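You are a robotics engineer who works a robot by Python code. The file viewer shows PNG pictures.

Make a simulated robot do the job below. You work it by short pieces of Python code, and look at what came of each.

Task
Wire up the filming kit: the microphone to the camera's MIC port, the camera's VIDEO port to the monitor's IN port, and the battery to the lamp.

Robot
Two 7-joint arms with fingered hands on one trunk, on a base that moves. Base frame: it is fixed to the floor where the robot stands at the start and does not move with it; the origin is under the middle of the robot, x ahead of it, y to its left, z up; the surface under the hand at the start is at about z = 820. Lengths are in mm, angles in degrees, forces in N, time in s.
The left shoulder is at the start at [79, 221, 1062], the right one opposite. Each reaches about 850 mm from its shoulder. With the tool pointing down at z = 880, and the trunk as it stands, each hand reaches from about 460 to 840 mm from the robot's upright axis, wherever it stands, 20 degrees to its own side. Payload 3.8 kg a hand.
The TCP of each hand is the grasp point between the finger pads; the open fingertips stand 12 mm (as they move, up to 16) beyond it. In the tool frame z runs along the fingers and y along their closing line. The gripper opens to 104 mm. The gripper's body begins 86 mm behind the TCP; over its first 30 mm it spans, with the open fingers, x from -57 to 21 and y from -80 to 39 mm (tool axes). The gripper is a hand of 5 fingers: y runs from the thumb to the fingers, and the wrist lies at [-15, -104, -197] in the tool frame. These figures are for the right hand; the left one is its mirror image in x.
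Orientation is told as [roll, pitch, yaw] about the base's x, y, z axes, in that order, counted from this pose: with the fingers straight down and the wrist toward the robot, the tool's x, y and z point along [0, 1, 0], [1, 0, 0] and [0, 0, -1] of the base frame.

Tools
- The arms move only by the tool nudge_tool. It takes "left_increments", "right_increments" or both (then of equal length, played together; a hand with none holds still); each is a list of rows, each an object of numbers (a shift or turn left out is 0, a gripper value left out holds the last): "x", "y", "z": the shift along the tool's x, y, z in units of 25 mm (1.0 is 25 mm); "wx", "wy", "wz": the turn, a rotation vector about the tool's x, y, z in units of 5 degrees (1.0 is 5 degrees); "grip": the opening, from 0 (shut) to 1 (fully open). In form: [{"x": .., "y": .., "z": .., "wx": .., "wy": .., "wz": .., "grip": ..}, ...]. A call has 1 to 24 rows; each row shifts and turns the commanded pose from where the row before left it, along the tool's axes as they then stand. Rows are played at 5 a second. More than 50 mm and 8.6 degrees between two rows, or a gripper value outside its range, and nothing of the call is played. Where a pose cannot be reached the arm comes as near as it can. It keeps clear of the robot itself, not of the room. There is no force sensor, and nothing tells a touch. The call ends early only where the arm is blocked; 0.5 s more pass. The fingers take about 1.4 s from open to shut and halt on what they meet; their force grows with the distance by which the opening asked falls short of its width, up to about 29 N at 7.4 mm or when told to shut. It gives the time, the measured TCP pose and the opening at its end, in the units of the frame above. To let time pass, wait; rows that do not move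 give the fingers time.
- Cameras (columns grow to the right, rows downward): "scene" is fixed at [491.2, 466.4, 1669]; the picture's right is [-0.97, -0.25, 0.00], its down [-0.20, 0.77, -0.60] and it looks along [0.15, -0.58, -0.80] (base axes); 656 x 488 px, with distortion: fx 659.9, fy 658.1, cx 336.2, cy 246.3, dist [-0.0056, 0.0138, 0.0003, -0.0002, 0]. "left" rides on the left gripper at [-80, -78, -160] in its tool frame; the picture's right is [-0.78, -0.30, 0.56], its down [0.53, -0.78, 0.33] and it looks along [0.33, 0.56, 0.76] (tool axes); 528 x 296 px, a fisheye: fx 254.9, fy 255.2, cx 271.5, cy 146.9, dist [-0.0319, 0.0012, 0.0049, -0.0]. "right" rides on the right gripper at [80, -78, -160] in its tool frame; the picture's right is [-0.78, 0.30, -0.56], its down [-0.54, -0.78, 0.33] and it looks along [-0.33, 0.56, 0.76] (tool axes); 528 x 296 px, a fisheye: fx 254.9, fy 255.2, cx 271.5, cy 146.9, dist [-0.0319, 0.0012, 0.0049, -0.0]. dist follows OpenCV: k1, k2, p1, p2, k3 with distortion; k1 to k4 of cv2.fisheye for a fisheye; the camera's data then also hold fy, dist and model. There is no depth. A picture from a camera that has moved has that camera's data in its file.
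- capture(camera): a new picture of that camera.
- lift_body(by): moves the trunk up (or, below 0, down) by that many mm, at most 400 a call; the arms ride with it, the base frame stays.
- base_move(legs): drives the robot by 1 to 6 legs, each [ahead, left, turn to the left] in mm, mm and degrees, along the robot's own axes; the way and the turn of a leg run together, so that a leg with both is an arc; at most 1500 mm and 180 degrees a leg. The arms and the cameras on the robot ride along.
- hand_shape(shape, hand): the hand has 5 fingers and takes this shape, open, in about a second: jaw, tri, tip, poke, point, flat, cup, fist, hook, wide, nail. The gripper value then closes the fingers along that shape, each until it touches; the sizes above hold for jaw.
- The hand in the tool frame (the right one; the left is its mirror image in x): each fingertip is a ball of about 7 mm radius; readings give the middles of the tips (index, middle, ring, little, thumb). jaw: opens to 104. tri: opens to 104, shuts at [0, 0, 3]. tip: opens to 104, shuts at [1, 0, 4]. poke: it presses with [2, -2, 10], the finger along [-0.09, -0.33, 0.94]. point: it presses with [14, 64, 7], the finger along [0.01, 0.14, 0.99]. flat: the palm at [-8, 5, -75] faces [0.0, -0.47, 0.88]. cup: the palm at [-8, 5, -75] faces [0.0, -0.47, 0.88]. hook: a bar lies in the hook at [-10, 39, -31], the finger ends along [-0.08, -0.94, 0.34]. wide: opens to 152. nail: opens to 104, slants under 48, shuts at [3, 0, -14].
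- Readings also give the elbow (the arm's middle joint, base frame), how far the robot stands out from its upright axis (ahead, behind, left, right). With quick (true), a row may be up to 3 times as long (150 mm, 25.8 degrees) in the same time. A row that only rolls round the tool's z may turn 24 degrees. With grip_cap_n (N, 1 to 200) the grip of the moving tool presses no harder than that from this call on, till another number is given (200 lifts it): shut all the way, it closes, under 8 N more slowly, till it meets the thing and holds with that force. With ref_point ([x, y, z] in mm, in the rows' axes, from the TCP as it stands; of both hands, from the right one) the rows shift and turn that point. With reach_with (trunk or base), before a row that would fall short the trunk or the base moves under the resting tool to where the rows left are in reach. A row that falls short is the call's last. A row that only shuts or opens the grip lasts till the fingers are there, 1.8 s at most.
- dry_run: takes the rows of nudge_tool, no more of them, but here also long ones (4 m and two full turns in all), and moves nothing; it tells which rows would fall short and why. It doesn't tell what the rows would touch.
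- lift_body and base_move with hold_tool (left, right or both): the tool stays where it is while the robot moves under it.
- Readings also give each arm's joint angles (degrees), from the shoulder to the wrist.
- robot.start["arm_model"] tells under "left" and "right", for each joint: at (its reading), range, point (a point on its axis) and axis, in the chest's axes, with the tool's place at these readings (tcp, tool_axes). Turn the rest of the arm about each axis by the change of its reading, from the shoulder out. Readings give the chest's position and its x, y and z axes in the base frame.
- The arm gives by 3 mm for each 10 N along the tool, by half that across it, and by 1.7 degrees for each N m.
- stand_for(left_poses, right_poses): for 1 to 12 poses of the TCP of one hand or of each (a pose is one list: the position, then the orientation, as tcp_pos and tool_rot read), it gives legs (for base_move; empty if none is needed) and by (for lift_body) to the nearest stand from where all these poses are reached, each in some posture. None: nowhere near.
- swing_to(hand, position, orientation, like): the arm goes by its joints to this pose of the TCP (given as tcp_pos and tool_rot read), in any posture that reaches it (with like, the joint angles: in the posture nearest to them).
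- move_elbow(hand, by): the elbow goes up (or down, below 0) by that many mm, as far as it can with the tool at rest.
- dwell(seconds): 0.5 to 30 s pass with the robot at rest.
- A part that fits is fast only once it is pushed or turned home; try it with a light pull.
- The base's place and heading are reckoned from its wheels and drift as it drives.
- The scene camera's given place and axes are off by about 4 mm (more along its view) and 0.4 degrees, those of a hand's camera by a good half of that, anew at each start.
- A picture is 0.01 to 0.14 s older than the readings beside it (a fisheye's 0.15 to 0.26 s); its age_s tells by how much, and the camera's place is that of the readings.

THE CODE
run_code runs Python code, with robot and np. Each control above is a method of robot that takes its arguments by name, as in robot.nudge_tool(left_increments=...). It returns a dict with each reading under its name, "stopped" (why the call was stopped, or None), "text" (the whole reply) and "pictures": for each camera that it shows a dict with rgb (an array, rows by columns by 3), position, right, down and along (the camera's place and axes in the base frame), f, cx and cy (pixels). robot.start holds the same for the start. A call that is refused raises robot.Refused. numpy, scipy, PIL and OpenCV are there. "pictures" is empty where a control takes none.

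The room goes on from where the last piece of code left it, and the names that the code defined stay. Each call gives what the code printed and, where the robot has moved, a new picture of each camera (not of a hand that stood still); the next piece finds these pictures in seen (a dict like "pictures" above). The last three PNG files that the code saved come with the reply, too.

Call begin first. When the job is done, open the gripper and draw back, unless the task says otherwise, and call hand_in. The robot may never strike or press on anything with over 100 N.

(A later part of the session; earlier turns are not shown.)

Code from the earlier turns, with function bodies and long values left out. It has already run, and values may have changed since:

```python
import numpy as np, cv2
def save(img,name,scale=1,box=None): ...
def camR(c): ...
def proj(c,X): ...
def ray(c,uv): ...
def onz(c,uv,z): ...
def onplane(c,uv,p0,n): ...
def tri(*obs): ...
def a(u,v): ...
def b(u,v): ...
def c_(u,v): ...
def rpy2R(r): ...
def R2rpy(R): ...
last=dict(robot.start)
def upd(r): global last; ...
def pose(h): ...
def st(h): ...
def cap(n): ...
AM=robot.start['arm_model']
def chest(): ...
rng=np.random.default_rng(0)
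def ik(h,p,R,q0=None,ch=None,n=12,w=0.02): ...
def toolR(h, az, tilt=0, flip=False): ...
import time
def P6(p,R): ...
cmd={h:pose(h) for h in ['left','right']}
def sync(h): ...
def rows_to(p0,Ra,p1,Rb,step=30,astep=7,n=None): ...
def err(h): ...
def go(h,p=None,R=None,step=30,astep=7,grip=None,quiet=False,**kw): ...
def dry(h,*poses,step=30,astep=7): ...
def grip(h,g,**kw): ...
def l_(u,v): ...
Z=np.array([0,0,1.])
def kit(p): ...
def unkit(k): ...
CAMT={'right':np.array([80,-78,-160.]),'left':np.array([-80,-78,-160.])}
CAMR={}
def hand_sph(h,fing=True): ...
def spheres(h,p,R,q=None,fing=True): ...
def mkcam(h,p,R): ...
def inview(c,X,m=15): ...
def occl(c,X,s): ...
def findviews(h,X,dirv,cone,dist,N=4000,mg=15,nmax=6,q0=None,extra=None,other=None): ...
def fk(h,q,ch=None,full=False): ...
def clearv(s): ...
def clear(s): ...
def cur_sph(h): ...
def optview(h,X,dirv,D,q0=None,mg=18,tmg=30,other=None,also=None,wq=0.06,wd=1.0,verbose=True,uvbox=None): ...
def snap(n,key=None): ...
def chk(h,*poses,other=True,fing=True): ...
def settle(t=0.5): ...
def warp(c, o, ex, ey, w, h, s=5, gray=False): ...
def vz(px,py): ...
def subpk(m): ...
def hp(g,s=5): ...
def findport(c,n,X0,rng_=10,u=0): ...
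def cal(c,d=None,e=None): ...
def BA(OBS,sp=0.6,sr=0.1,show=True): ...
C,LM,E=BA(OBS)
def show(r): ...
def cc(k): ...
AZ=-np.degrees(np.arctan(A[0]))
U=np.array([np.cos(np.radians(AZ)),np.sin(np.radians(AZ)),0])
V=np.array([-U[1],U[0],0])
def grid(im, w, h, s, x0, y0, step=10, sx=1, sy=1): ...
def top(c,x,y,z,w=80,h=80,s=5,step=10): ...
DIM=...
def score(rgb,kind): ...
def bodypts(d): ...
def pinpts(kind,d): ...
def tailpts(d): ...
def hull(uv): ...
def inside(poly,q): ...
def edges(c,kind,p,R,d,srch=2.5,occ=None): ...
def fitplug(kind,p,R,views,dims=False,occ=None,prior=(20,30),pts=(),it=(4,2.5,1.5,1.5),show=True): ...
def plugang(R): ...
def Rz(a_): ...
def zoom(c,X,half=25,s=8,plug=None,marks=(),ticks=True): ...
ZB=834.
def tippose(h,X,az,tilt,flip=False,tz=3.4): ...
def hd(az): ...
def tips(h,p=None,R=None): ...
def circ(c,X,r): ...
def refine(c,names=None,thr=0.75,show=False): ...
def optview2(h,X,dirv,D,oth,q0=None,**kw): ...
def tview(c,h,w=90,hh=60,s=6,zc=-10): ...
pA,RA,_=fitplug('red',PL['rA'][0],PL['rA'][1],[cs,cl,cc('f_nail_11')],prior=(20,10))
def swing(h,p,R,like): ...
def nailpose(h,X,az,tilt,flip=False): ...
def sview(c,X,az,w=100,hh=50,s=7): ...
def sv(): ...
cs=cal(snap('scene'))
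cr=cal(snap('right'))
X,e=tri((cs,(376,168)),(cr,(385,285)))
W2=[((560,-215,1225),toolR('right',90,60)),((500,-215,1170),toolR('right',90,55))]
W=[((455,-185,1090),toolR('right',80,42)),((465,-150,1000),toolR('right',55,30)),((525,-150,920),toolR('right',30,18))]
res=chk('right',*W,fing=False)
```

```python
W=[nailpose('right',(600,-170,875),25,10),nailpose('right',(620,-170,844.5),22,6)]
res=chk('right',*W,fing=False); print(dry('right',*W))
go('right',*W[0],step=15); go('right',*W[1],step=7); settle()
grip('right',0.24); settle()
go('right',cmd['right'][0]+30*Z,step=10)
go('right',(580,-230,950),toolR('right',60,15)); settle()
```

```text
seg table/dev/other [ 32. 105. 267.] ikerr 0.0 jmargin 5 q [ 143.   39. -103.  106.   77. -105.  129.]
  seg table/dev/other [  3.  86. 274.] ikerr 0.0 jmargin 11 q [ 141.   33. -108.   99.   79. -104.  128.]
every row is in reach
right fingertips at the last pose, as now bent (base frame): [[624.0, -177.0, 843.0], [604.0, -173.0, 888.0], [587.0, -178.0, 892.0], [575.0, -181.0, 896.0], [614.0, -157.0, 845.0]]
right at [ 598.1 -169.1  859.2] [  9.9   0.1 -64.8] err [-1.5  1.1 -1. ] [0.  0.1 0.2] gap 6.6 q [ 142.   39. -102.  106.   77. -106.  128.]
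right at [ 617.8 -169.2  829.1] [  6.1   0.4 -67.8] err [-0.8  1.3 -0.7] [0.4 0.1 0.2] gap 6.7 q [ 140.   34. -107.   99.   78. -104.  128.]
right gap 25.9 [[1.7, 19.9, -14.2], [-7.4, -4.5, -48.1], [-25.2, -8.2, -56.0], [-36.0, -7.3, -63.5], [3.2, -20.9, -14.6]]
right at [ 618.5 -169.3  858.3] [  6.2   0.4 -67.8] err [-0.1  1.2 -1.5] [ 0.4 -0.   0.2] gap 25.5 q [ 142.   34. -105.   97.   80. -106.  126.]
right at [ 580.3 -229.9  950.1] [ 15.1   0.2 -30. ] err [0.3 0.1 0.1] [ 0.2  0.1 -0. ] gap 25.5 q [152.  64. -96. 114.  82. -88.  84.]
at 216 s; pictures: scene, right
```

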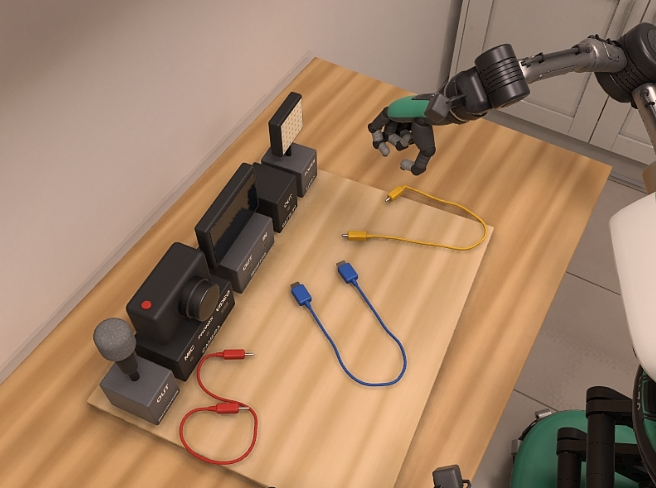

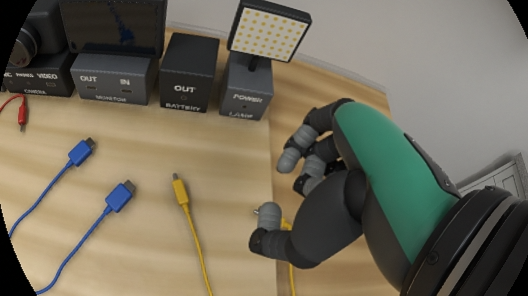

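```python
go('right',(590,-330,980),toolR('right',80,10))
grip('left',0.22,grip_cap_n=5)
cs=cal(snap('scene'))
g=nailpose('left',np.array([*pA[:2],ZB+10]),197,-36)
W=[((660,160,930),rpy2R([25,-10,-50])),(g[0]+np.array([-22,-3,30]),g[1])]
res=chk('left',*W,fing=False)
for w in W:
    if not go('left',*w,step=22): break
settle(); cl=refine(snap('left'),show=True)
pA,RA,_=fitplug('red',pA,RA,[cs,cl,cc('f_nail_11')],prior=(20,10))
save(zoom(cl,pA,50,7,('red',pA,RA)),'a.png')
```

```text
right at [ 589.5 -330.5  978.1] [10.1  0.3 -9.8] err [-0.5 -0.5 -1.9] [0.2 0.3 0.2] gap 25.5 q [150.  72. -91. 100.  90. -85.  42.]
left gap 22.1 [[-1.7, 18.9, -12.6], [9.5, -3.9, -47.1], [25.0, -7.1, -54.4], [36.6, -8.8, -62.5], [-1.4, -18.8, -13.9]]
  seg table/dev/other [ 71.  99. 374.] ikerr 0.0 jmargin 26 q [125.  55. -76. 105.  78. -63.  -2.]
  seg table/dev/other [ 31.  25. 352.] ikerr 0.0 jmargin 42 q [119.  39. -79.  90.  78. -56. -31.]
left at [658.8 161.  929.9] [ 24.6 -10.1 -49.9] err [-1.2  1.  -0.1] [-0.3  0.2  0. ] gap 21.9 q [129.  56. -82. 106.  80. -61.  -1.]
left at [722.5  80.9 865.5] [ 35.7   0.1 -72.7] err [-0.1 -0.9  1.5] [0.  0.3 0.3] gap 21.9 q [123.  39. -86.  90.  81. -52. -30.]
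  ports [('OUT', [241.07, 79.34], 0.82), ('IN', [237.12, 38.52], 0.79)] e [-0.13, -0.97, 1.4, -0.07, -0.02, -0.03] cam [547.74, 109.42, 946.47]
red c [734.1  81.6 839.8] az/el/roll [-163.3   -0.6   -5.3] n [38, 52, 43] rms 0.29
at 223 s; pictures: scene, right, left, a.png
```

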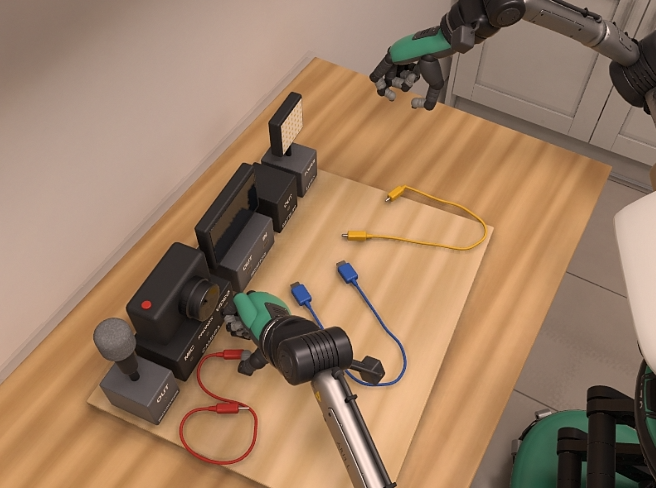

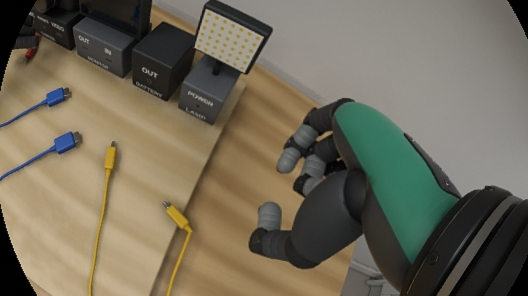

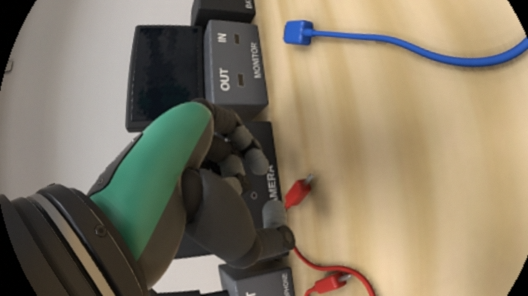

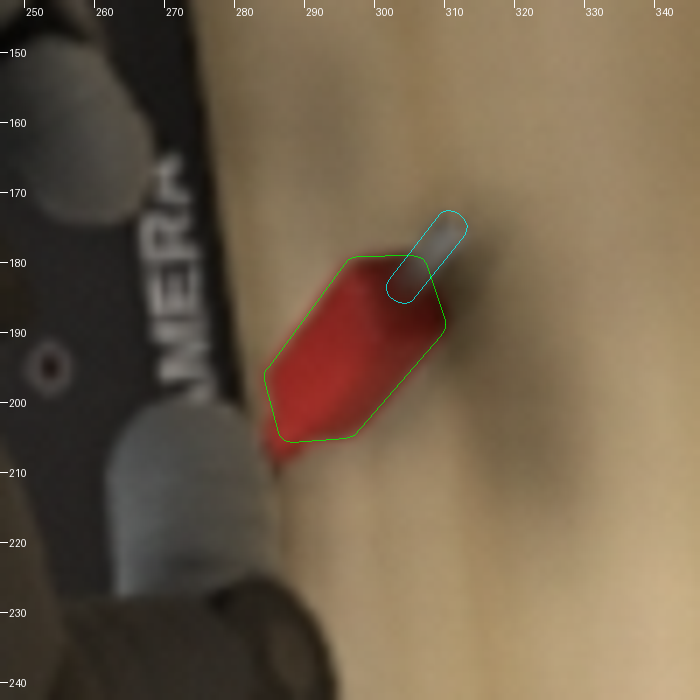

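```python
g=nailpose('left',np.array([*pA[:2],841.5]),197,-36)
go('left',g[0]+[-3,-1,12],g[1],step=8); settle(); refine(snap('left'),show=True)
go('left',g[0]+[0,0,3],g[1],step=4); settle(); refine(snap('left'),show=True)
go('left',g[0]+[0,0,1.5]); settle(); refine(snap('left'),show=True)
go('left',g[0]); settle(); cl=refine(snap('left'),show=True); cs=cal(snap('scene'))
save(np.hstack([zoom(cl,pA,45,7,('red',pA,RA)),zoom(cs,pA+20*Z,63,5)]),'a.png')
```

```text
left at [741.3  83.5 843.2] [ 35.7   0.  -72.6] err [-0.3 -0.3 -0.3] [-0.1  0.3  0.4] gap 21.9 q [120.  38. -86.  86.  81. -50. -32.]
  ports [('OUT', [226.52, 65.86], 0.83), ('IN', [223.89, 23.96], 0.83)] e [0.93, 0.06, 1.96, -0.11, -0.01, 0.07] cam [566.88, 110.99, 925.97]
left at [744.2  84.6 834.4] [ 35.7   0.  -72.6] err [-0.4 -0.2 -0.1] [-0.1  0.3  0.4] gap 21.9 q [119.  38. -86.  85.  80. -49. -33.]
  ports [('OUT', [217.39, 62.23], 0.83), ('IN', [215.64, 20.24], 0.83)] e [0.39, -0.5, 2.01, -0.09, -0.01, 0.03] cam [570.05, 112.63, 916.51]
left at [744.5  84.7 834. ] [ 35.7   0.  -72.6] err [-0.1 -0.1  1. ] [-0.1  0.3  0.4] gap 21.9 q [119.  38. -86.  85.  80. -49. -33.]
  ports [('OUT', [216.75, 62.34], 0.82), ('IN', [215.05, 20.3], 0.82)] e [-0.07, -0.74, 1.68, -0.07, -0.01, -0.01] cam [570.11, 112.18, 915.89]
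left at [744.1  85.5 833. ] [ 35.7   0.  -72.6] err [-0.5  0.7  1.5] [-0.1  0.3  0.4] gap 21.9 q [119.  38. -86.  85.  80. -49. -33.]
  ports [('OUT', [214.45, 61.64], 0.82), ('IN', [213.03, 19.7], 0.82)] e [0.42, -0.06, 1.65, -0.09, -0.0, 0.02] cam [570.4, 112.7, 913.68]
at 227 s; pictures: scene, left, a.png
```

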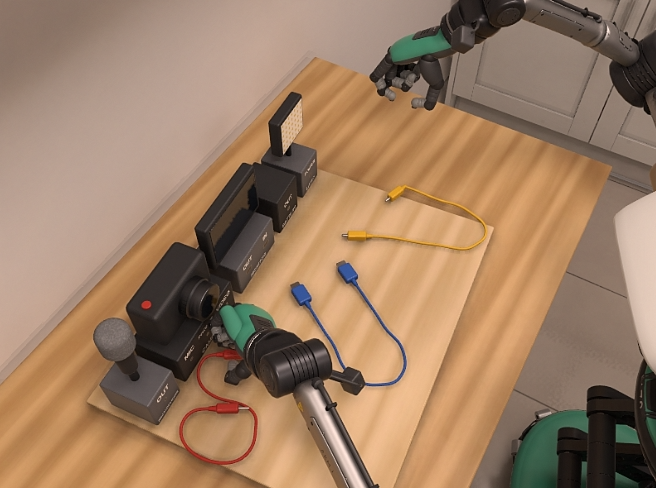

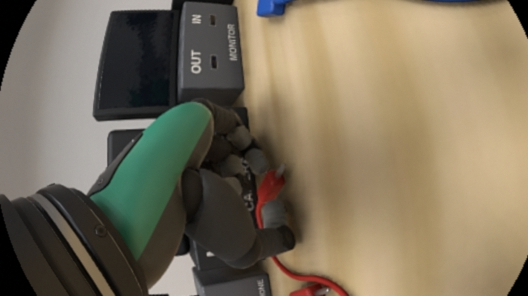

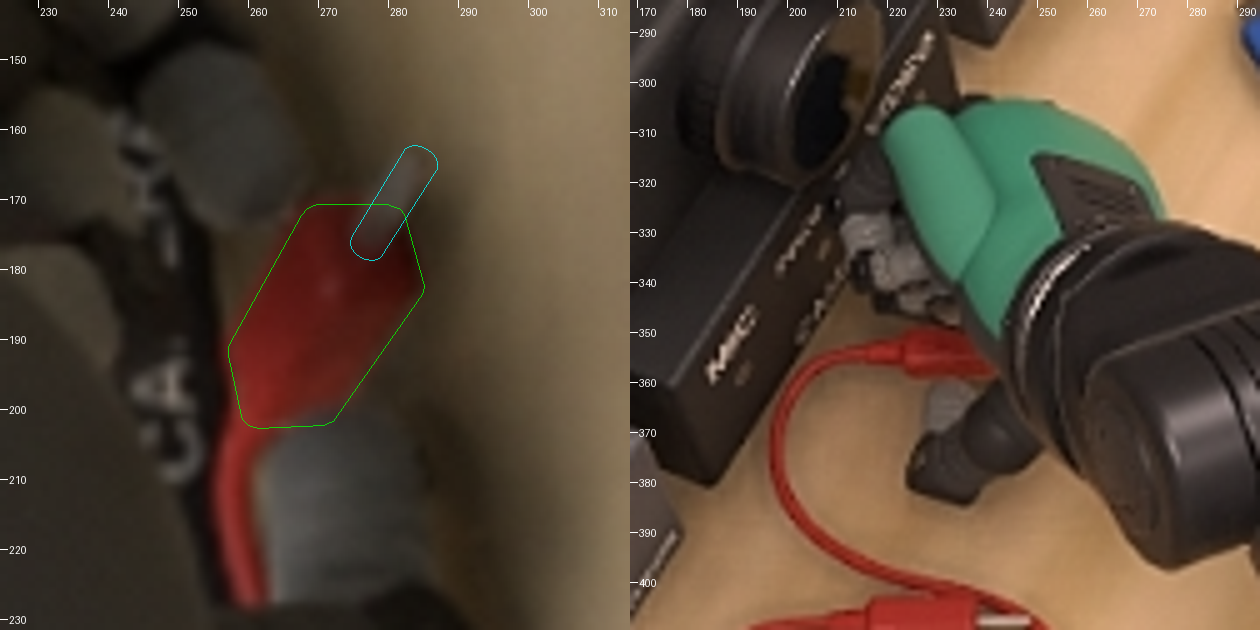

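```python
go('left',cmd['left'][0]-1.5*Z); settle(); c0=refine(snap('left'),show=True)
grip('left',0.0,grip_cap_n=5); settle(); c1=refine(snap('left'),show=True); print(last['left_finger_gap'],last['left_fingertips'])
go('left',cmd['left'][0]+[-2,0,9],step=9); settle(); c2=refine(snap('left'),show=True); print(last['left_finger_gap'],last['left_fingertips'])
def gp(h): 
    p,R=pose(h); return p+R@np.array([3 if h=='right' else -3,0,-13.])
save(np.hstack([zoom(c,c['tp']+c['tR']@np.array([-3,0,-13.]),33,8) for c in (c0,c1,c2)]),'a.png')
```

```text
left at [744.5  85.5 832.7] [ 36.    0.  -72.7] err [-0.1  0.7  2.7] [-0.   0.   0.3] gap 22.0 q [119.  38. -86.  85.  80. -49. -33.]
  ports [('OUT', [214.04, 61.36], 0.84), ('IN', [212.69, 19.42], 0.84)] e [1.42, 1.24, 0.14, 0.01, 0.02, 0.11] cam [570.18, 112.99, 912.77]
left gap 13.1 [[-3.4, 11.7, -12.9], [9.1, -3.1, -48.2], [25.0, -7.1, -54.4], [36.6, -8.8, -62.5], [-1.8, -13.4, -14.8]]
  ports [('OUT', [214.96, 62.58], 0.84), ('IN', [213.52, 20.5], 0.83)] e [1.09, 0.7, 0.97, -0.04, 0.01, 0.08] cam [569.86, 112.2, 913.55]
9.8 [[-3.7, 10.0, -14.3], [8.9, -3.8, -49.0], [24.7, -6.6, -56.7], [36.1, -7.7, -63.2], [-2.6, -13.7, -15.9]]
left at [742.2  86.2 838.5] [ 35.9  -0.1 -72.8] err [-0.4  1.4 -0.5] [-0.1  0.1  0.2] gap 8.2 q [119.  38. -86.  86.  80. -50. -33.]
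  ports [('OUT', [221.11, 63.25], 0.82), ('IN', [219.01, 21.62], 0.81)] e [0.15, -0.46, 1.49, -0.06, -0.01, 0.0] cam [567.82, 113.22, 920.7]
8.2 [[-4.9, 10.4, -12.9], [8.3, -2.4, -54.3], [25.0, -5.5, -61.5], [37.2, -7.2, -67.8], [-2.9, -12.9, -15.4]]
at 231 s; pictures: scene, left, a.png
```

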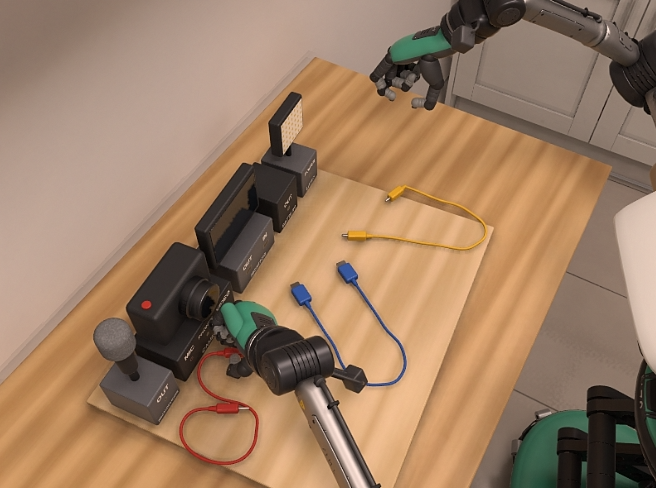

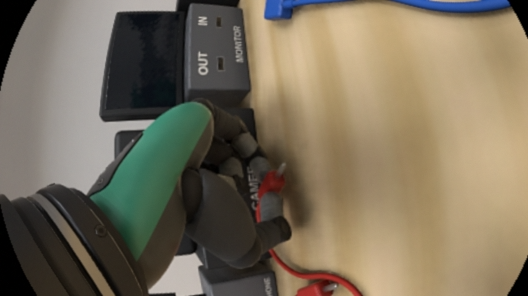

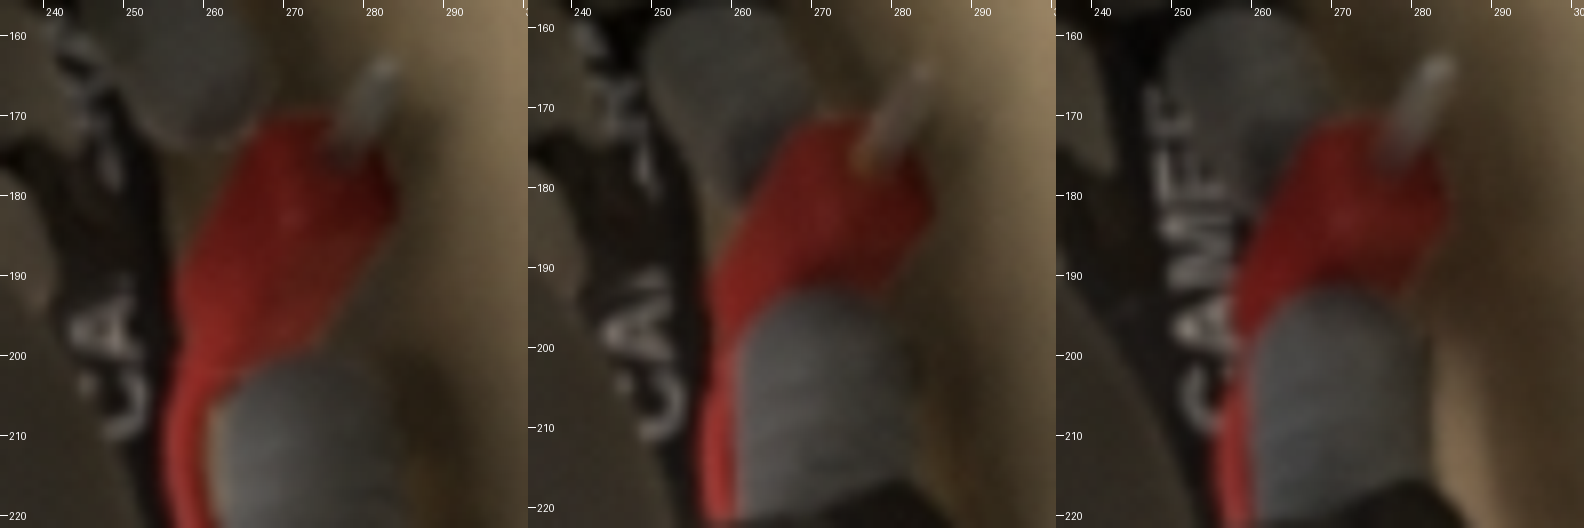

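```python
grip('left',0.0,grip_cap_n=8)
W=[nailpose('left',(712,76,865),197,-36),nailpose('left',(690,60,868),245,-34),nailpose('left',(685,60,862),290,-30)]
res=chk('left',*W,fing=False); print(dry('left',*W))
if all(min(m)>10 and e<2 for m,e in res):
  for w in W:
    if not go('left',*w,step=10,astep=4): break
```

```text
left gap 7.7 [[-4.9, 10.4, -12.9], [8.3, -2.4, -54.3], [25.0, -5.5, -61.5], [37.2, -7.2, -67.8], [-3.0, -14.2, -15.1]]
  seg table/dev/other [ 14.  16. 351.] ikerr 0.0 jmargin 50 q [120.  39. -84.  90.  79. -52. -29.]
  seg table/dev/other [ 23.  29. 236.] ikerr 0.0 jmargin 30 q [125.  24. -89.  89.  52. -85.  29.]
  seg table/dev/other [ 20.  23. 187.] ikerr 0.0 jmargin 9 q [ 129.    4.  -97.   62.   61. -106.   59.]
every row is in reach
left fingertips at the last pose, as now bent (base frame): [[694.0, 63.0, 862.0], [685.0, 50.0, 903.0], [679.0, 59.0, 918.0], [675.0, 66.0, 928.0], [672.0, 55.0, 863.0]]
left at [720.1  79.9 854.8] [ 35.9  -0.1 -72.7] err [-2.4  0.7 -0.2] [-0.1  0.1  0.3] gap 7.9 q [122.  40. -87.  91.  80. -51. -29.]
left at [694.3  69.8 858.3] [ 34.1  -0.2 -25. ] err [-0.2  0.2  0.6] [ 0.  -0.2  0. ] gap 7.7 q [129.  24. -92.  90.  55. -83.  31.]
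left at [680.5  68.8 851.4] [29.9  0.3 20.1] err [-1.1 -0.5  0.5] [-0.2  0.2  0.1] gap 7.8 q [ 129.    4.  -95.   62.   59. -108.   59.]
at 239 s; pictures: scene, left
```

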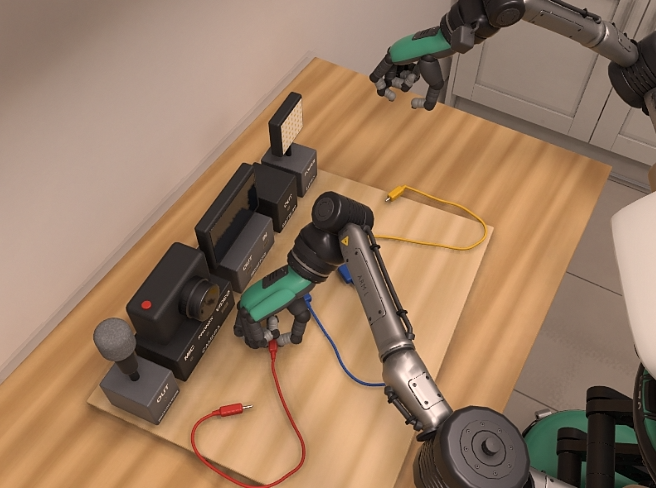

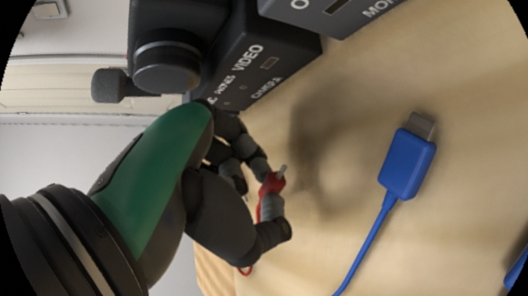

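```python
go('left',*nailpose('left',(685,60,843),290,-30),step=6); settle()
grip('left',0.22); settle()
go('left',cmd['left'][0]+22*Z,step=10)
W=[nailpose('left',(683,62,872),290,18)]
res=chk('left',*W,fing=False)
go('left',*W[0]); settle(); cl=refine(snap('left','l10'),show=True); cs=cal(snap('scene')); cr=cal(snap('right'))
pA,RA,_=fitplug('red',(685,60,839.5),Rz(290),[cl,cs],prior=(8,15),it=(5,4,2.5,1.5))
save(np.hstack([zoom(cl,pA,45,7,('red',pA,RA)),zoom(cs,pA,45,7,('red',pA,RA))]),'a.png')
```

```text
left at [681.2  68.1 833.5] [30.   0.1 20. ] err [-0.4 -1.2  1.6] [-0.   0.1 -0. ] gap 7.8 q [ 127.    5.  -95.   63.   58. -107.   60.]
left gap 22.8 [[-2.3, 18.7, -14.5], [8.4, -3.5, -46.7], [25.1, -6.8, -55.6], [37.3, -6.7, -63.1], [-3.3, -20.0, -15.4]]
left at [680.4  71.3 855.4] [29.9  0.4 20. ] err [-1.2  2.   1.5] [-0.2  0.3  0. ] gap 22.4 q [ 128.    4.  -94.   62.   59. -108.   58.]
  seg table/dev/other [ 25.  28. 198.] ikerr 0.0 jmargin 11 q [123.  35. -84.  95.  63. -79.  88.]
left at [682.9  60.4 859.1] [-18.1   0.1  20.2] err [-0.7 -0.1  1.8] [-0.1  0.1  0.2] gap 22.4 q [118.  34. -77.  95.  60. -82.  86.]
  ports [('MIC', [224.1, 101.02], 0.77), ('VID', [312.96, 96.91], 0.8), ('OUT', [394.55, 96.95], 0.82), ('IN', [451.23, 99.2], 0.9)] e [-1.1, 0.04, -0.03, 0.02, -0.01, -0.06] cam [619.13, 7.42, 1032.91]
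red c [691.6  74.7 852.8] az/el/roll [-131.4   11.4   14. ] n [25, 0] rms 0.42
at 246 s; pictures: scene, left, a.png
```

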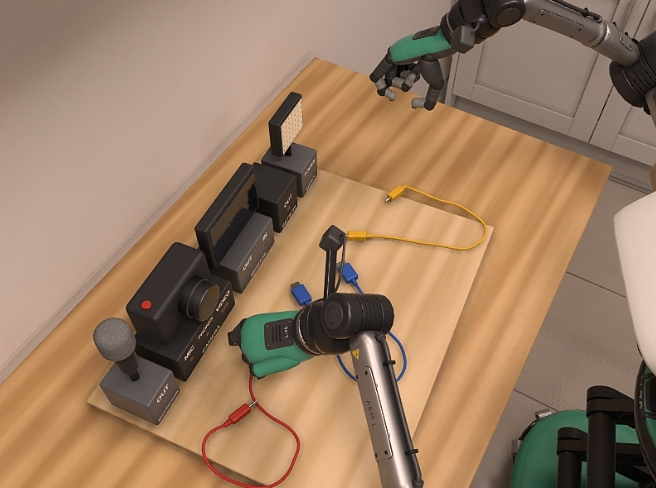

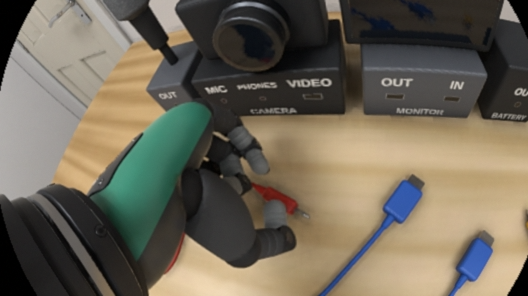

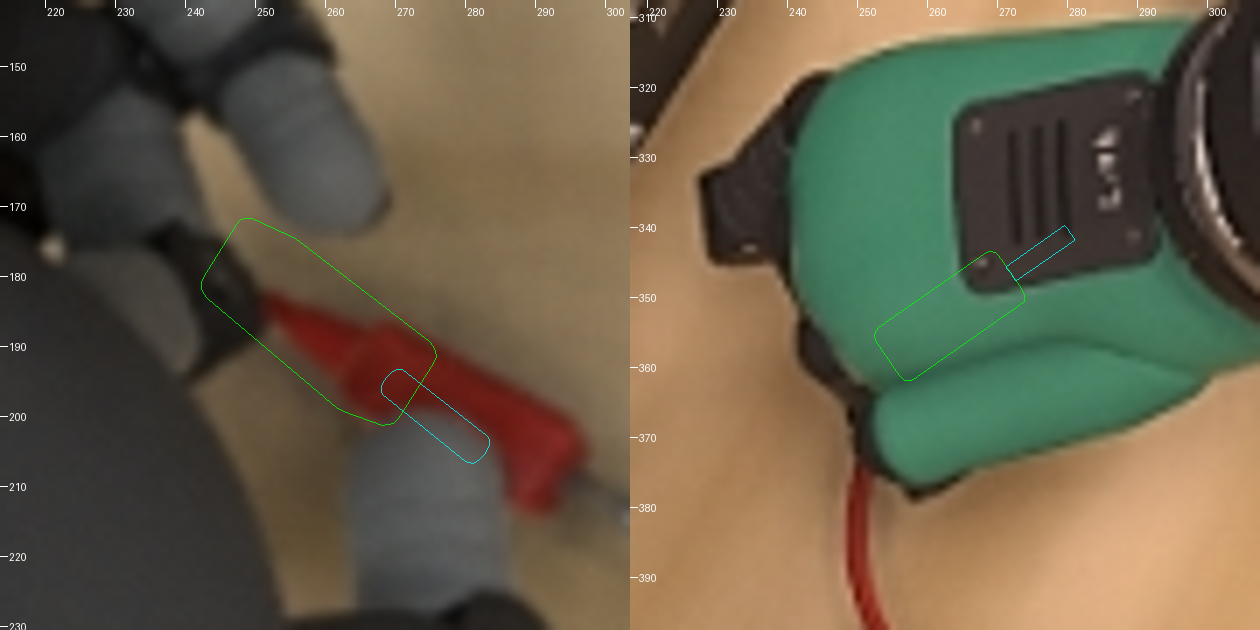

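```python
def fing_occ(h,c=None):
    p,R=(c['poses'][h] if c is not None else pose(h)); T=np.array(last[h+'_fingertips']); out=[]
    if last[h+'_shape']=='nail':
        for t,r,dv in ((T[0],7,np.array([0,1,-.25])),(T[4],8.3,np.array([0,-1,-.15]))):
            for s in (0,6,12,18,24): out.append([*(p+R@(t+dv*s)),r])
    return np.array(out)
def flat(kind,views,uv0,uv1,occ=None,z=839.6):
    a0,a1=onz(views[0],uv0,z),onz(views[0],uv1,z); d=DIM[kind]; u=(a1-a0)/np.linalg.norm(a1-a0); az=np.degrees(np.arctan2(u[1],u[0]))
    p=a1-u*(d['L']/2+d['pl']); print('init',p,az)
    return fitplug(kind,p,Rz(az),views,occ=occ,prior=(np.array([4,4,.1]),np.array([.3,.3,8])),it=(2.5,2,1.5))[:2]
pA,RA=flat('red',[cl],(252,183),(308,217),occ=fing_occ('left'))
save(np.hstack([zoom(cl,pA,45,7,('red',pA,RA)),top(cl,*pA,90,90,7)]),'a.png')
```

```text
init [683.3  61.  839.6] -124.30783316194658
red c [683.1  61.  839.6] az/el/roll [-123.1    0.     0. ] n [44] rms 0.15
at 246 s; pictures: a.png
```

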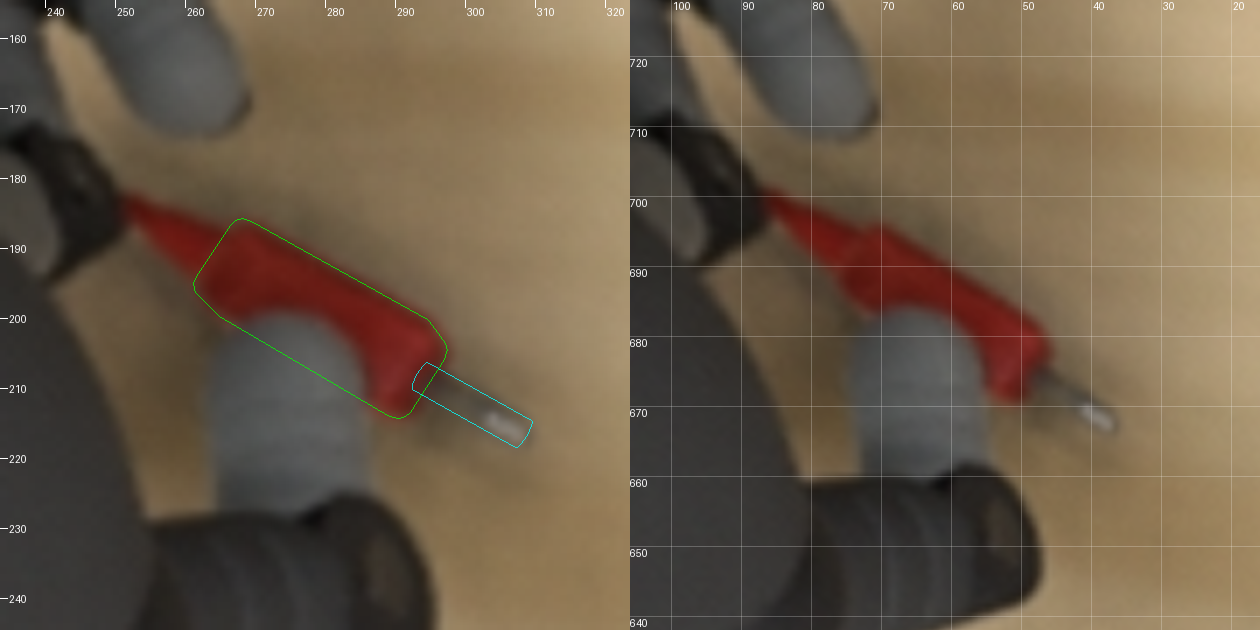

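```python
az=plugang(RA)[0]%360; TILT=21
g=nailpose('left',np.array([*(pA-3*hd(az))[:2],841.5]),az,TILT)
ins=nailpose('left',LM['MIC']-17.5*U+4*Z,AZ,TILT)
W=[(g[0]+25*Z,g[1]),g,(g[0]+25*Z,g[1]),nailpose('left',(695,90,872),300,TILT),(ins[0]-45*U,ins[1]),ins]
res=chk('left',*W,fing=False); print(dry('left',*W))
```

```text
seg table/dev/other [ 21.  19. 262.] ikerr 0.0 jmargin 38 q [109.  34. -65.  76.  94. -70.  13.]
  seg table/dev/other [ -4.  19. 334.] ikerr 0.0 jmargin 46 q [106.  35. -66.  78.  93. -68.  13.]
  seg table/dev/other [  8.  19. 330.] ikerr 0.0 jmargin 45 q [109.  34. -65.  76.  94. -70.  13.]
  seg table/dev/other [ 22.  22. 279.] ikerr 0.0 jmargin 30 q [116.  36. -76.  95.  55. -85.  94.]
  seg table/dev/other [ 22.  48. 257.] ikerr 0.0 jmargin 7 q [ 125.   18.  -90.   72.   58. -108.  134.]
  seg table/dev/other [ 22.   5. 261.] ikerr 0.0 jmargin 11 q [ 126.    9.  -94.   54.   59. -101.  127.]
every row is in reach
left fingertips at the last pose, as now bent (base frame): [[764.0, 135.0, 867.0], [739.0, 115.0, 894.0], [721.0, 115.0, 896.0], [708.0, 116.0, 899.0], [759.0, 97.0, 869.0]]
at 246 s; pictures: scene
```

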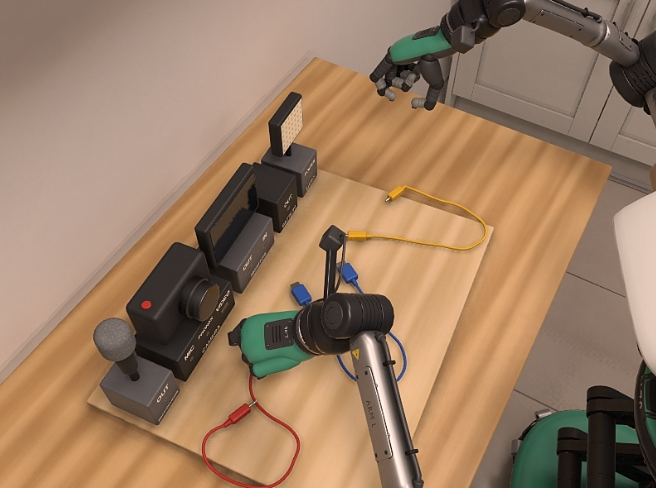

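```python
def gpt(c): 
    h=c['cam']; return c['tp']+c['tR']@np.array([3 if h=='right' else -3,0,-13.])
def descend(h,kind,p,R,tilt,back=3,zc=840.7):
    az=plugang(R)[0]
    g=nailpose(h,np.array([*(p-back*hd(az))[:2],zc]),az,tilt)
    go(h,g[0]+22*Z,g[1],step=20); es=[err(h)[0]]
    go(h,g[0]+8*Z,step=7); settle(); es.append(err(h)[0]); c=refine(snap(h))
    p2,R2,_=fitplug(kind,p,R,[c],occ=fing_occ(h),prior=(np.array([3,3,.1]),np.array([.3,.3,5])),it=(2.5,2,1.5))
    off=np.mean(es,0); az=plugang(R2)[0]
    g=nailpose(h,np.array([*(p2-back*hd(az))[:2],zc]),az,tilt); print('offset',off)
    go(h,g[0]-off+4*Z,g[1],step=4); go(h,g[0]-off,step=2); settle(); c1=refine(snap(h))
    return c,c1,p2,R2
def close_lift(h,F=5,F2=8):
    grip(h,0.0,grip_cap_n=F); settle(1.0); c1=refine(snap(h))
    go(h,cmd[h][0]+10*Z,step=5); grip(h,0.0,grip_cap_n=F2); settle(); c2=refine(snap(h)); return c1,c2
c0,c1,pA,RA=descend('left','red',pA,RA,TILT)
save(np.hstack([zoom(c,gpt(c),40,8,('red',pA,RA)) for c in (c0,c1)]),'a.png')
```

```text
left at [682.9  62.  847.8] [-21.4  -0.1 -33.1] err [-0.6  0.5 -0.3] [-0.4  0.1  0. ] gap 22.4 q [110.  35. -66.  77.  94. -69.  14.]
left at [683.7  60.2 834.4] [-21.2   0.  -33. ] err [ 0.2 -1.3  0.3] [-0.2  0.1  0.1] gap 22.4 q [109.  35. -68.  77.  94. -67.  13.]
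red c [682.5  60.1 839.6] az/el/roll [-122.7    0.     0. ] n [60] rms 0.13 
offset [-0.3 -0.1  0.5]
left at [682.6  61.4 830.4] [-21.2   0.  -32.6] err [-0.5  0.7  0.8] [-0.2  0.1  0.1] gap 22.4 q [108.  36. -68.  78.  94. -67.  14.]
left at [681.9  60.1 829. ] [-21.2   0.  -32.6] err [-1.2 -0.6  3.4] [-0.2  0.1  0.1] gap 22.8 q [108.  36. -68.  78.  94. -67.  14.]
at 252 s; pictures: scene, left, a.png
```

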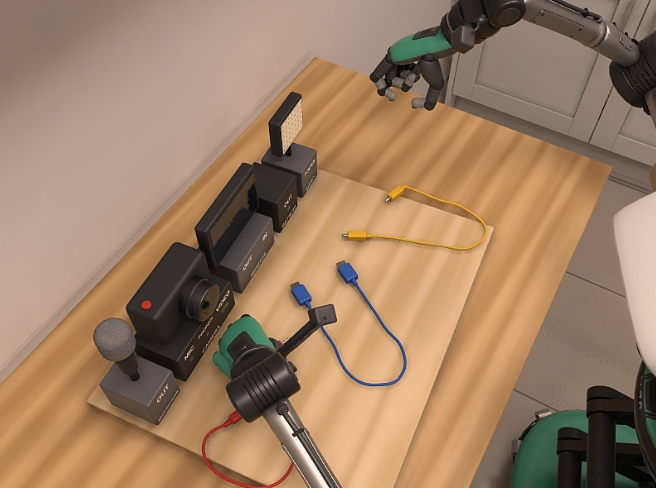

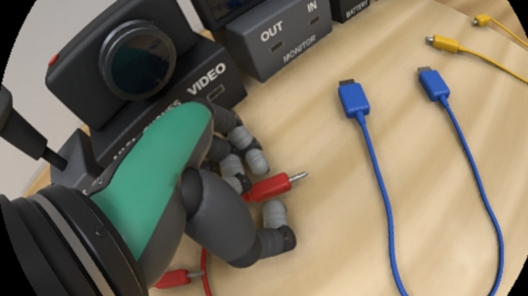

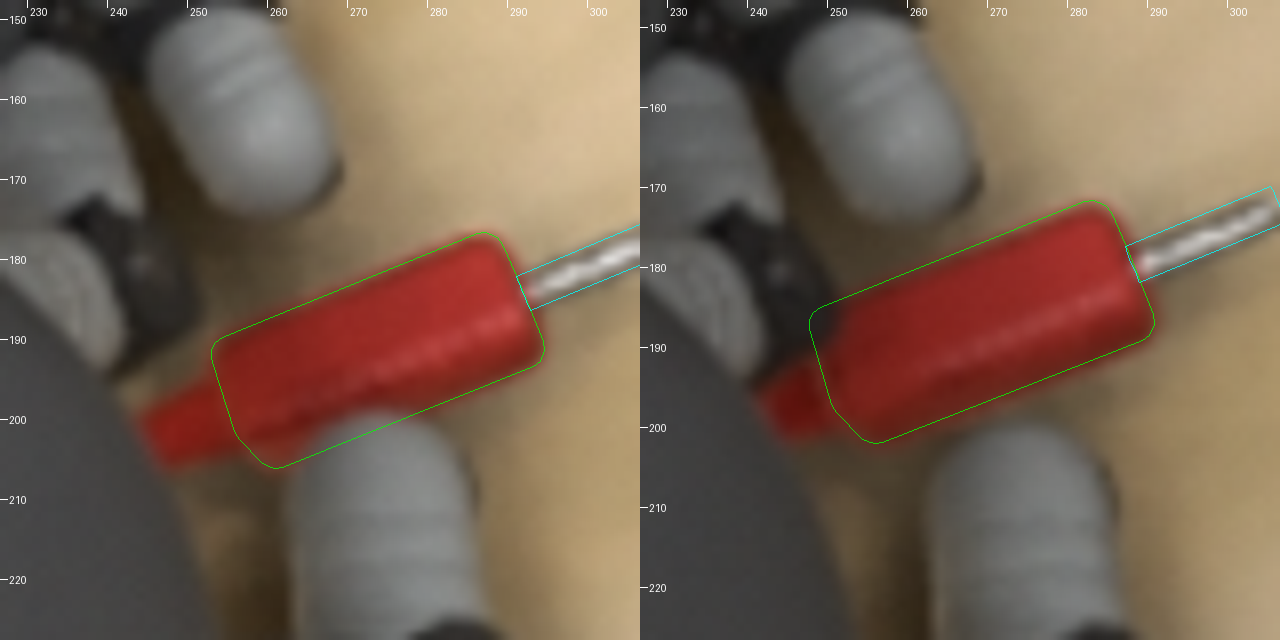

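```python
c1,c2=close_lift('left',5,12)
save(np.hstack([zoom(c,gpt(c),45,7) for c in (c1,c2)]),'a.png')
```

```text
left gap 9.0 [[-3.3, 10.0, -13.6], [8.7, -3.3, -49.0], [24.9, -7.4, -57.6], [36.2, -8.3, -62.9], [-3.0, -14.4, -16.0]]
left at [682.5  59.9 838.2] [-21.2   0.  -32.6] err [-0.6 -0.8  2.6] [-0.2  0.1  0.1] gap 7.6 q [108.  35. -67.  78.  94. -68.  14.]
left gap 6.4 [[-3.4, 10.5, -12.9], [7.9, -3.2, -55.6], [24.5, -6.4, -62.9], [36.6, -6.6, -68.7], [-2.7, -13.7, -15.4]]
at 256 s; pictures: scene, left, a.png
```

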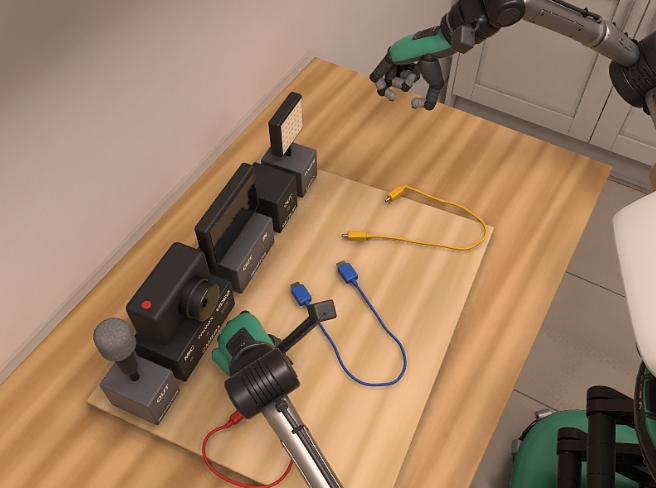

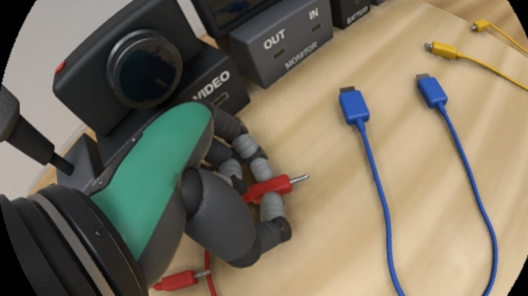

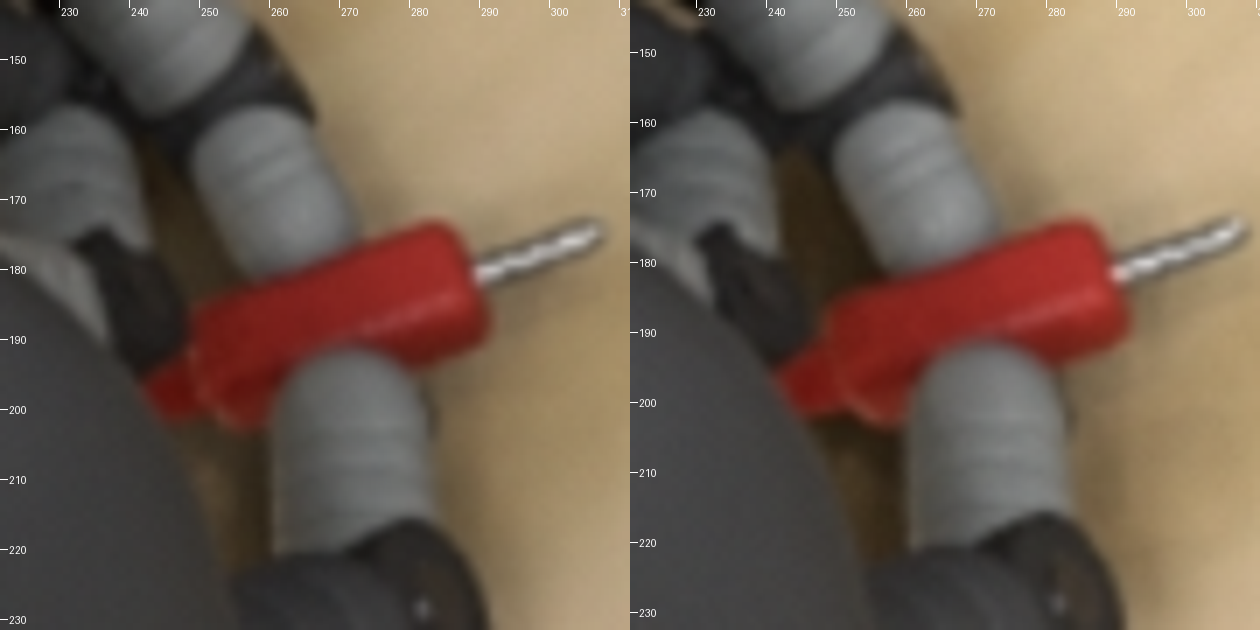

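```python
W=[(cmd['left'][0]+18*Z,cmd['left'][1]),nailpose('left',(695,90,872),300,TILT),(ins[0]-42*U,ins[1])]
for w in W:
    if not go('left',*w,step=10,astep=4): break
settle(); cl=refine(snap('left'),show=True)
q=np.array(last['left_joint angles'])
oth=np.vstack([spheres('left',*ins,ik('left',*ins,q0=q)[0][0],fing=False),cur_sph('left')[:14]])
Xv=LM['MIC']-8*U
for q0 in [last['right_joint angles'],[132,20,-104,90,37,-104,81],[125,38,-99,97,36,-22,104]]:
    v=optview('right',Xv,-V-0.45*U+0.15*Z,120,q0=q0,other=oth,mg=16,tmg=24,wq=0.03,also=[LM['MIC']-35*U])
save(zoom(cl,gpt(cl),90,5),'a.png')
```

```text
left at [683.   60.8 854.7] [-21.2   0.  -32.6] err [-0.1  0.1  1.1] [-0.2  0.1  0.1] gap 6.5 q [110.  35. -66.  76.  94. -70.  14.]
left at [695.2  88.3 857.9] [-20.9   0.2  30.2] err [-1.   0.4  0.5] [-0.   0.2  0.2] gap 6.4 q [118.  36. -78.  95.  57. -85.  94.]
left at [721.9 122.3 853. ] [-20.7   0.2  80.9] err [-1.8  0.3  0.5] [-0.1  0.3  0.1] gap 6.4 q [ 120.   17.  -82.   71.   50. -112.  130.]
cost 2080 p [721.8 -31.9 872.6] rpy [-24.6 -34.9  24.7] D 243 dir [-210. -108.   57.] uv [172.9  44.9] cl [22. 13.] q [ 130.   31. -103.  104.   25.  -65.   71.]
cost 1407 p [717.7 -54.  875.9] rpy [-17.1 -45.5  -7.5] D 192 dir [-177.  -56.   48.] uv [86.9 34.3] cl [24. 15.] q [ 129.   19. -106.   97.   20.  -95.   91.]
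cost 2288 p [724.9  35.5 874.8] rpy [ 25.4 -44.1  17.4] D 269 dir [-197. -163.   85.] uv [215.3 158.4] cl [23. 15.] q [118.  39. -97.  97.   6. -21. 107.]
at 264 s; pictures: scene, left, a.png
```

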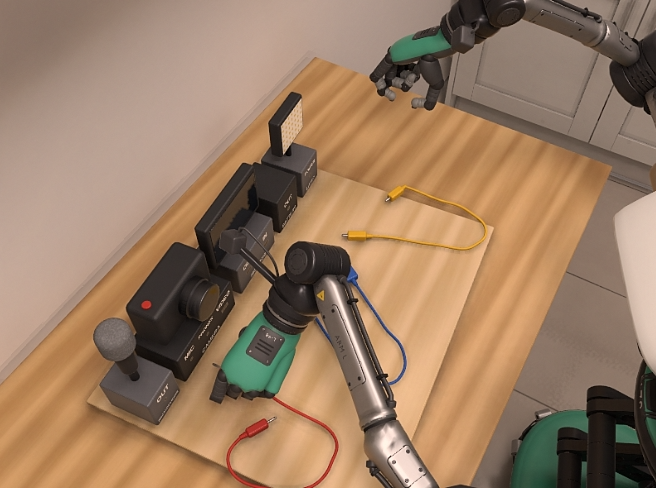

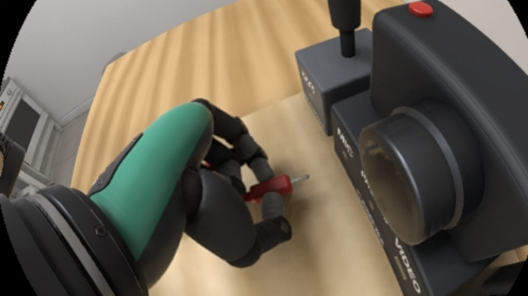

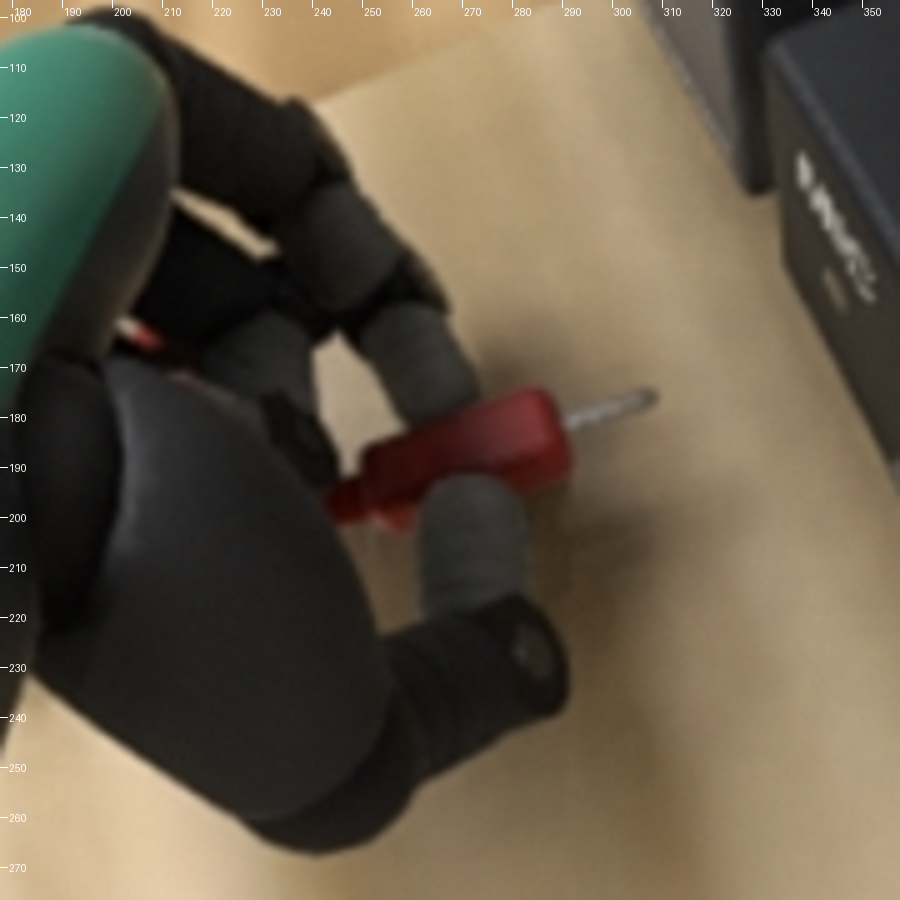

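```python
def nail_sph(h,p,R):
    sx=1 if h=='right' else -1
    s=[(3,-13,-15,8),(3,-24,-16,8.5),(3,-38,-18,10),(2,-42,-35,11),(2,-42,-50,14),(3,11,-13,7),(3,26,-15,7.5),(3,38,-28,9),(4,42,-45,10),(-9,0,-35,9),(-9,25,-35,10),(-25,10,-42,12),(-38,10,-50,12),
       (-10,20,-75,30),(-35,15,-75,24),(-5,-30,-78,26),(-15,-20,-105,38),(-15,-50,-130,40),(-15,-71,-153,42),(-15,-104,-197,52)]
    s=np.array(s,float); c=CAMT['right']-14*CAMR['right'][:,2]; s=np.vstack([s,[*c,26],[*(c+np.array([-15,-71,-153]))/2,14]]); s[:,0]*=sx
    s[:,:3]=p+s[:,:3]@R.T; return s
def armsph(h,q):
    pts=fk(h,q,full=True)[2]
    return np.array([[*(pts[3]+(pts[5]-pts[3])*t),r] for t,r in [(0,62),(.2,45),(.4,38),(.6,36),(.8,36)]]+[[*(pts[1]+(pts[3]-pts[1])*t),50] for t in (.4,.7)])
def multiview(h,X,dirv,D,oth,also=None,n=30,q6=None,mg=16,tmg=24,wd=1.0):
    out=[]; lo,hi=np.array(AM[h]['range']).T; qc=np.array(last[h+'_joint angles'])
    for i in range(n):
        q0=np.array([rng.uniform(100,145),rng.uniform(10,70),rng.uniform(-115,-70),rng.uniform(50,120),rng.uniform(-40,150),rng.uniform(-105,10),rng.uniform(-60,160)])
        v=optview(h,X,dirv,D,q0=q0,other=oth,mg=mg,tmg=tmg,wq=0.01,also=also,verbose=False,wd=wd); out.append(v)
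    out.sort(key=lambda v:v[3]); res=[]
    for v in out:
        if any(np.linalg.norm(v[0]-w[0])<25 and np.abs(v[2]-w[2]).max()<30 for w in res): continue
        res.append(v); c=mkcam(h,v[0],v[1]); d=c['position']-X
        print(len(res)-1,'cost',round(v[3]),'p',v[0],'rpy',R2rpy(v[1]),'dir',np.round([d@U,d@V,d[2]]),'uv',proj(c,X)[0],'occl',round(occl(c,X,oth),1),'q',np.round(v[2]))
        if len(res)>=5: break
    return res
qi=ik('left',*ins,q0=q)[0][0]; pre=ins[0]-17*U
oth=np.vstack([nail_sph('left',pre,ins[1]),armsph('left',qi)])
t0=time.time(); mv=multiview('right',LM['MIC']-3*U,-V-0.45*U+0.2*Z,150,oth,also=[LM['MIC']-12*U]); print(time.time()-t0)
```

```text
0 cost 115 p [620.7 164.  929.4] rpy [-139.9   60.7  120. ] dir [ -75. -148.   49.] uv [72.7 33.7] occl 3.9 q [115.  27. -89.  87. 152. -31. 135.]
1 cost 116 p [621.5 165.  929.6] rpy [-140.    60.6  119.7] dir [ -75. -148.   49.] uv [72.9 33.7] occl 3.7 q [ 124.   26. -100.   87.   -8.   29.  -59.]
2 cost 271 p [617.  111.5 893.3] rpy [-90.6  41.5 167. ] dir [ -56. -194.   21.] uv [ 57.2 224.8] occl 10.9 q [119.  26. -91.  74. 156. -62. 160.]
3 cost 656 p [ 876.9   14.3 1002. ] rpy [-57.5 -30.3  88.3] dir [ -52. -181.  116.] uv [69.2 44. ] occl 16.8 q [126.  11. -92.  38. -27.  23.  78.]
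4 cost 713 p [648.9 183.5 923.8] rpy [-123.1   50.2  109.9] dir [-135. -142.   22.] uv [ 73.4 110.9] occl -7.1 q [ 112.   24.  -86.   96.   67.  -14. -126.]
11.894375324249268
at 264 s; pictures: none, as the robot has not moved
```

```python
mv=multiview('right',LM['MIC']-3*U,-V-0.36*U+0.17*Z,265,oth,also=[LM['MIC']-12*U],mg=22,tmg=26,wd=2.5,n=40)
```

```text
0 cost 6 p [592.8  67.5 904.8] rpy [-95.3  50.4 159.5] dir [ -85. -247.   42.] uv [ 60.  184.5] occl 8.7 q [117.  40. -87.  93. 146. -53. 162.]
1 cost 6 p [611.5  71.3 927. ] rpy [-127.    56.9  126.9] dir [ -85. -248.   42.] uv [ 97.5 101.3] occl 8.7 q [110.  43. -82.  99. 144. -36. 148.]
2 cost 6 p [625.8  73.6 886.2] rpy [-74.3  35.9 162.8] dir [ -85. -248.   41.] uv [120.6 256.3] occl 8.6 q [ 136.   31. -109.   83.  -17.   53.   -4.]
3 cost 7 p [642.2  74.4 888.6] rpy [-77.8  40.  156.1] dir [ -86. -250.   42.] uv [134.4 233.7] occl 8.6 q [ 110.   32.  -74.   86.  123.  -57. -164.]
4 cost 27 p [ 767.6  -39.6 1036.1] rpy [-97.  -30.1 120.4] dir [ -88. -261.   49.] uv [64.2 62.8] occl 8.9 q [110.  41. -77.  79.  28.  26.  -5.]
at 264 s; pictures: none, as the robot has not moved
```

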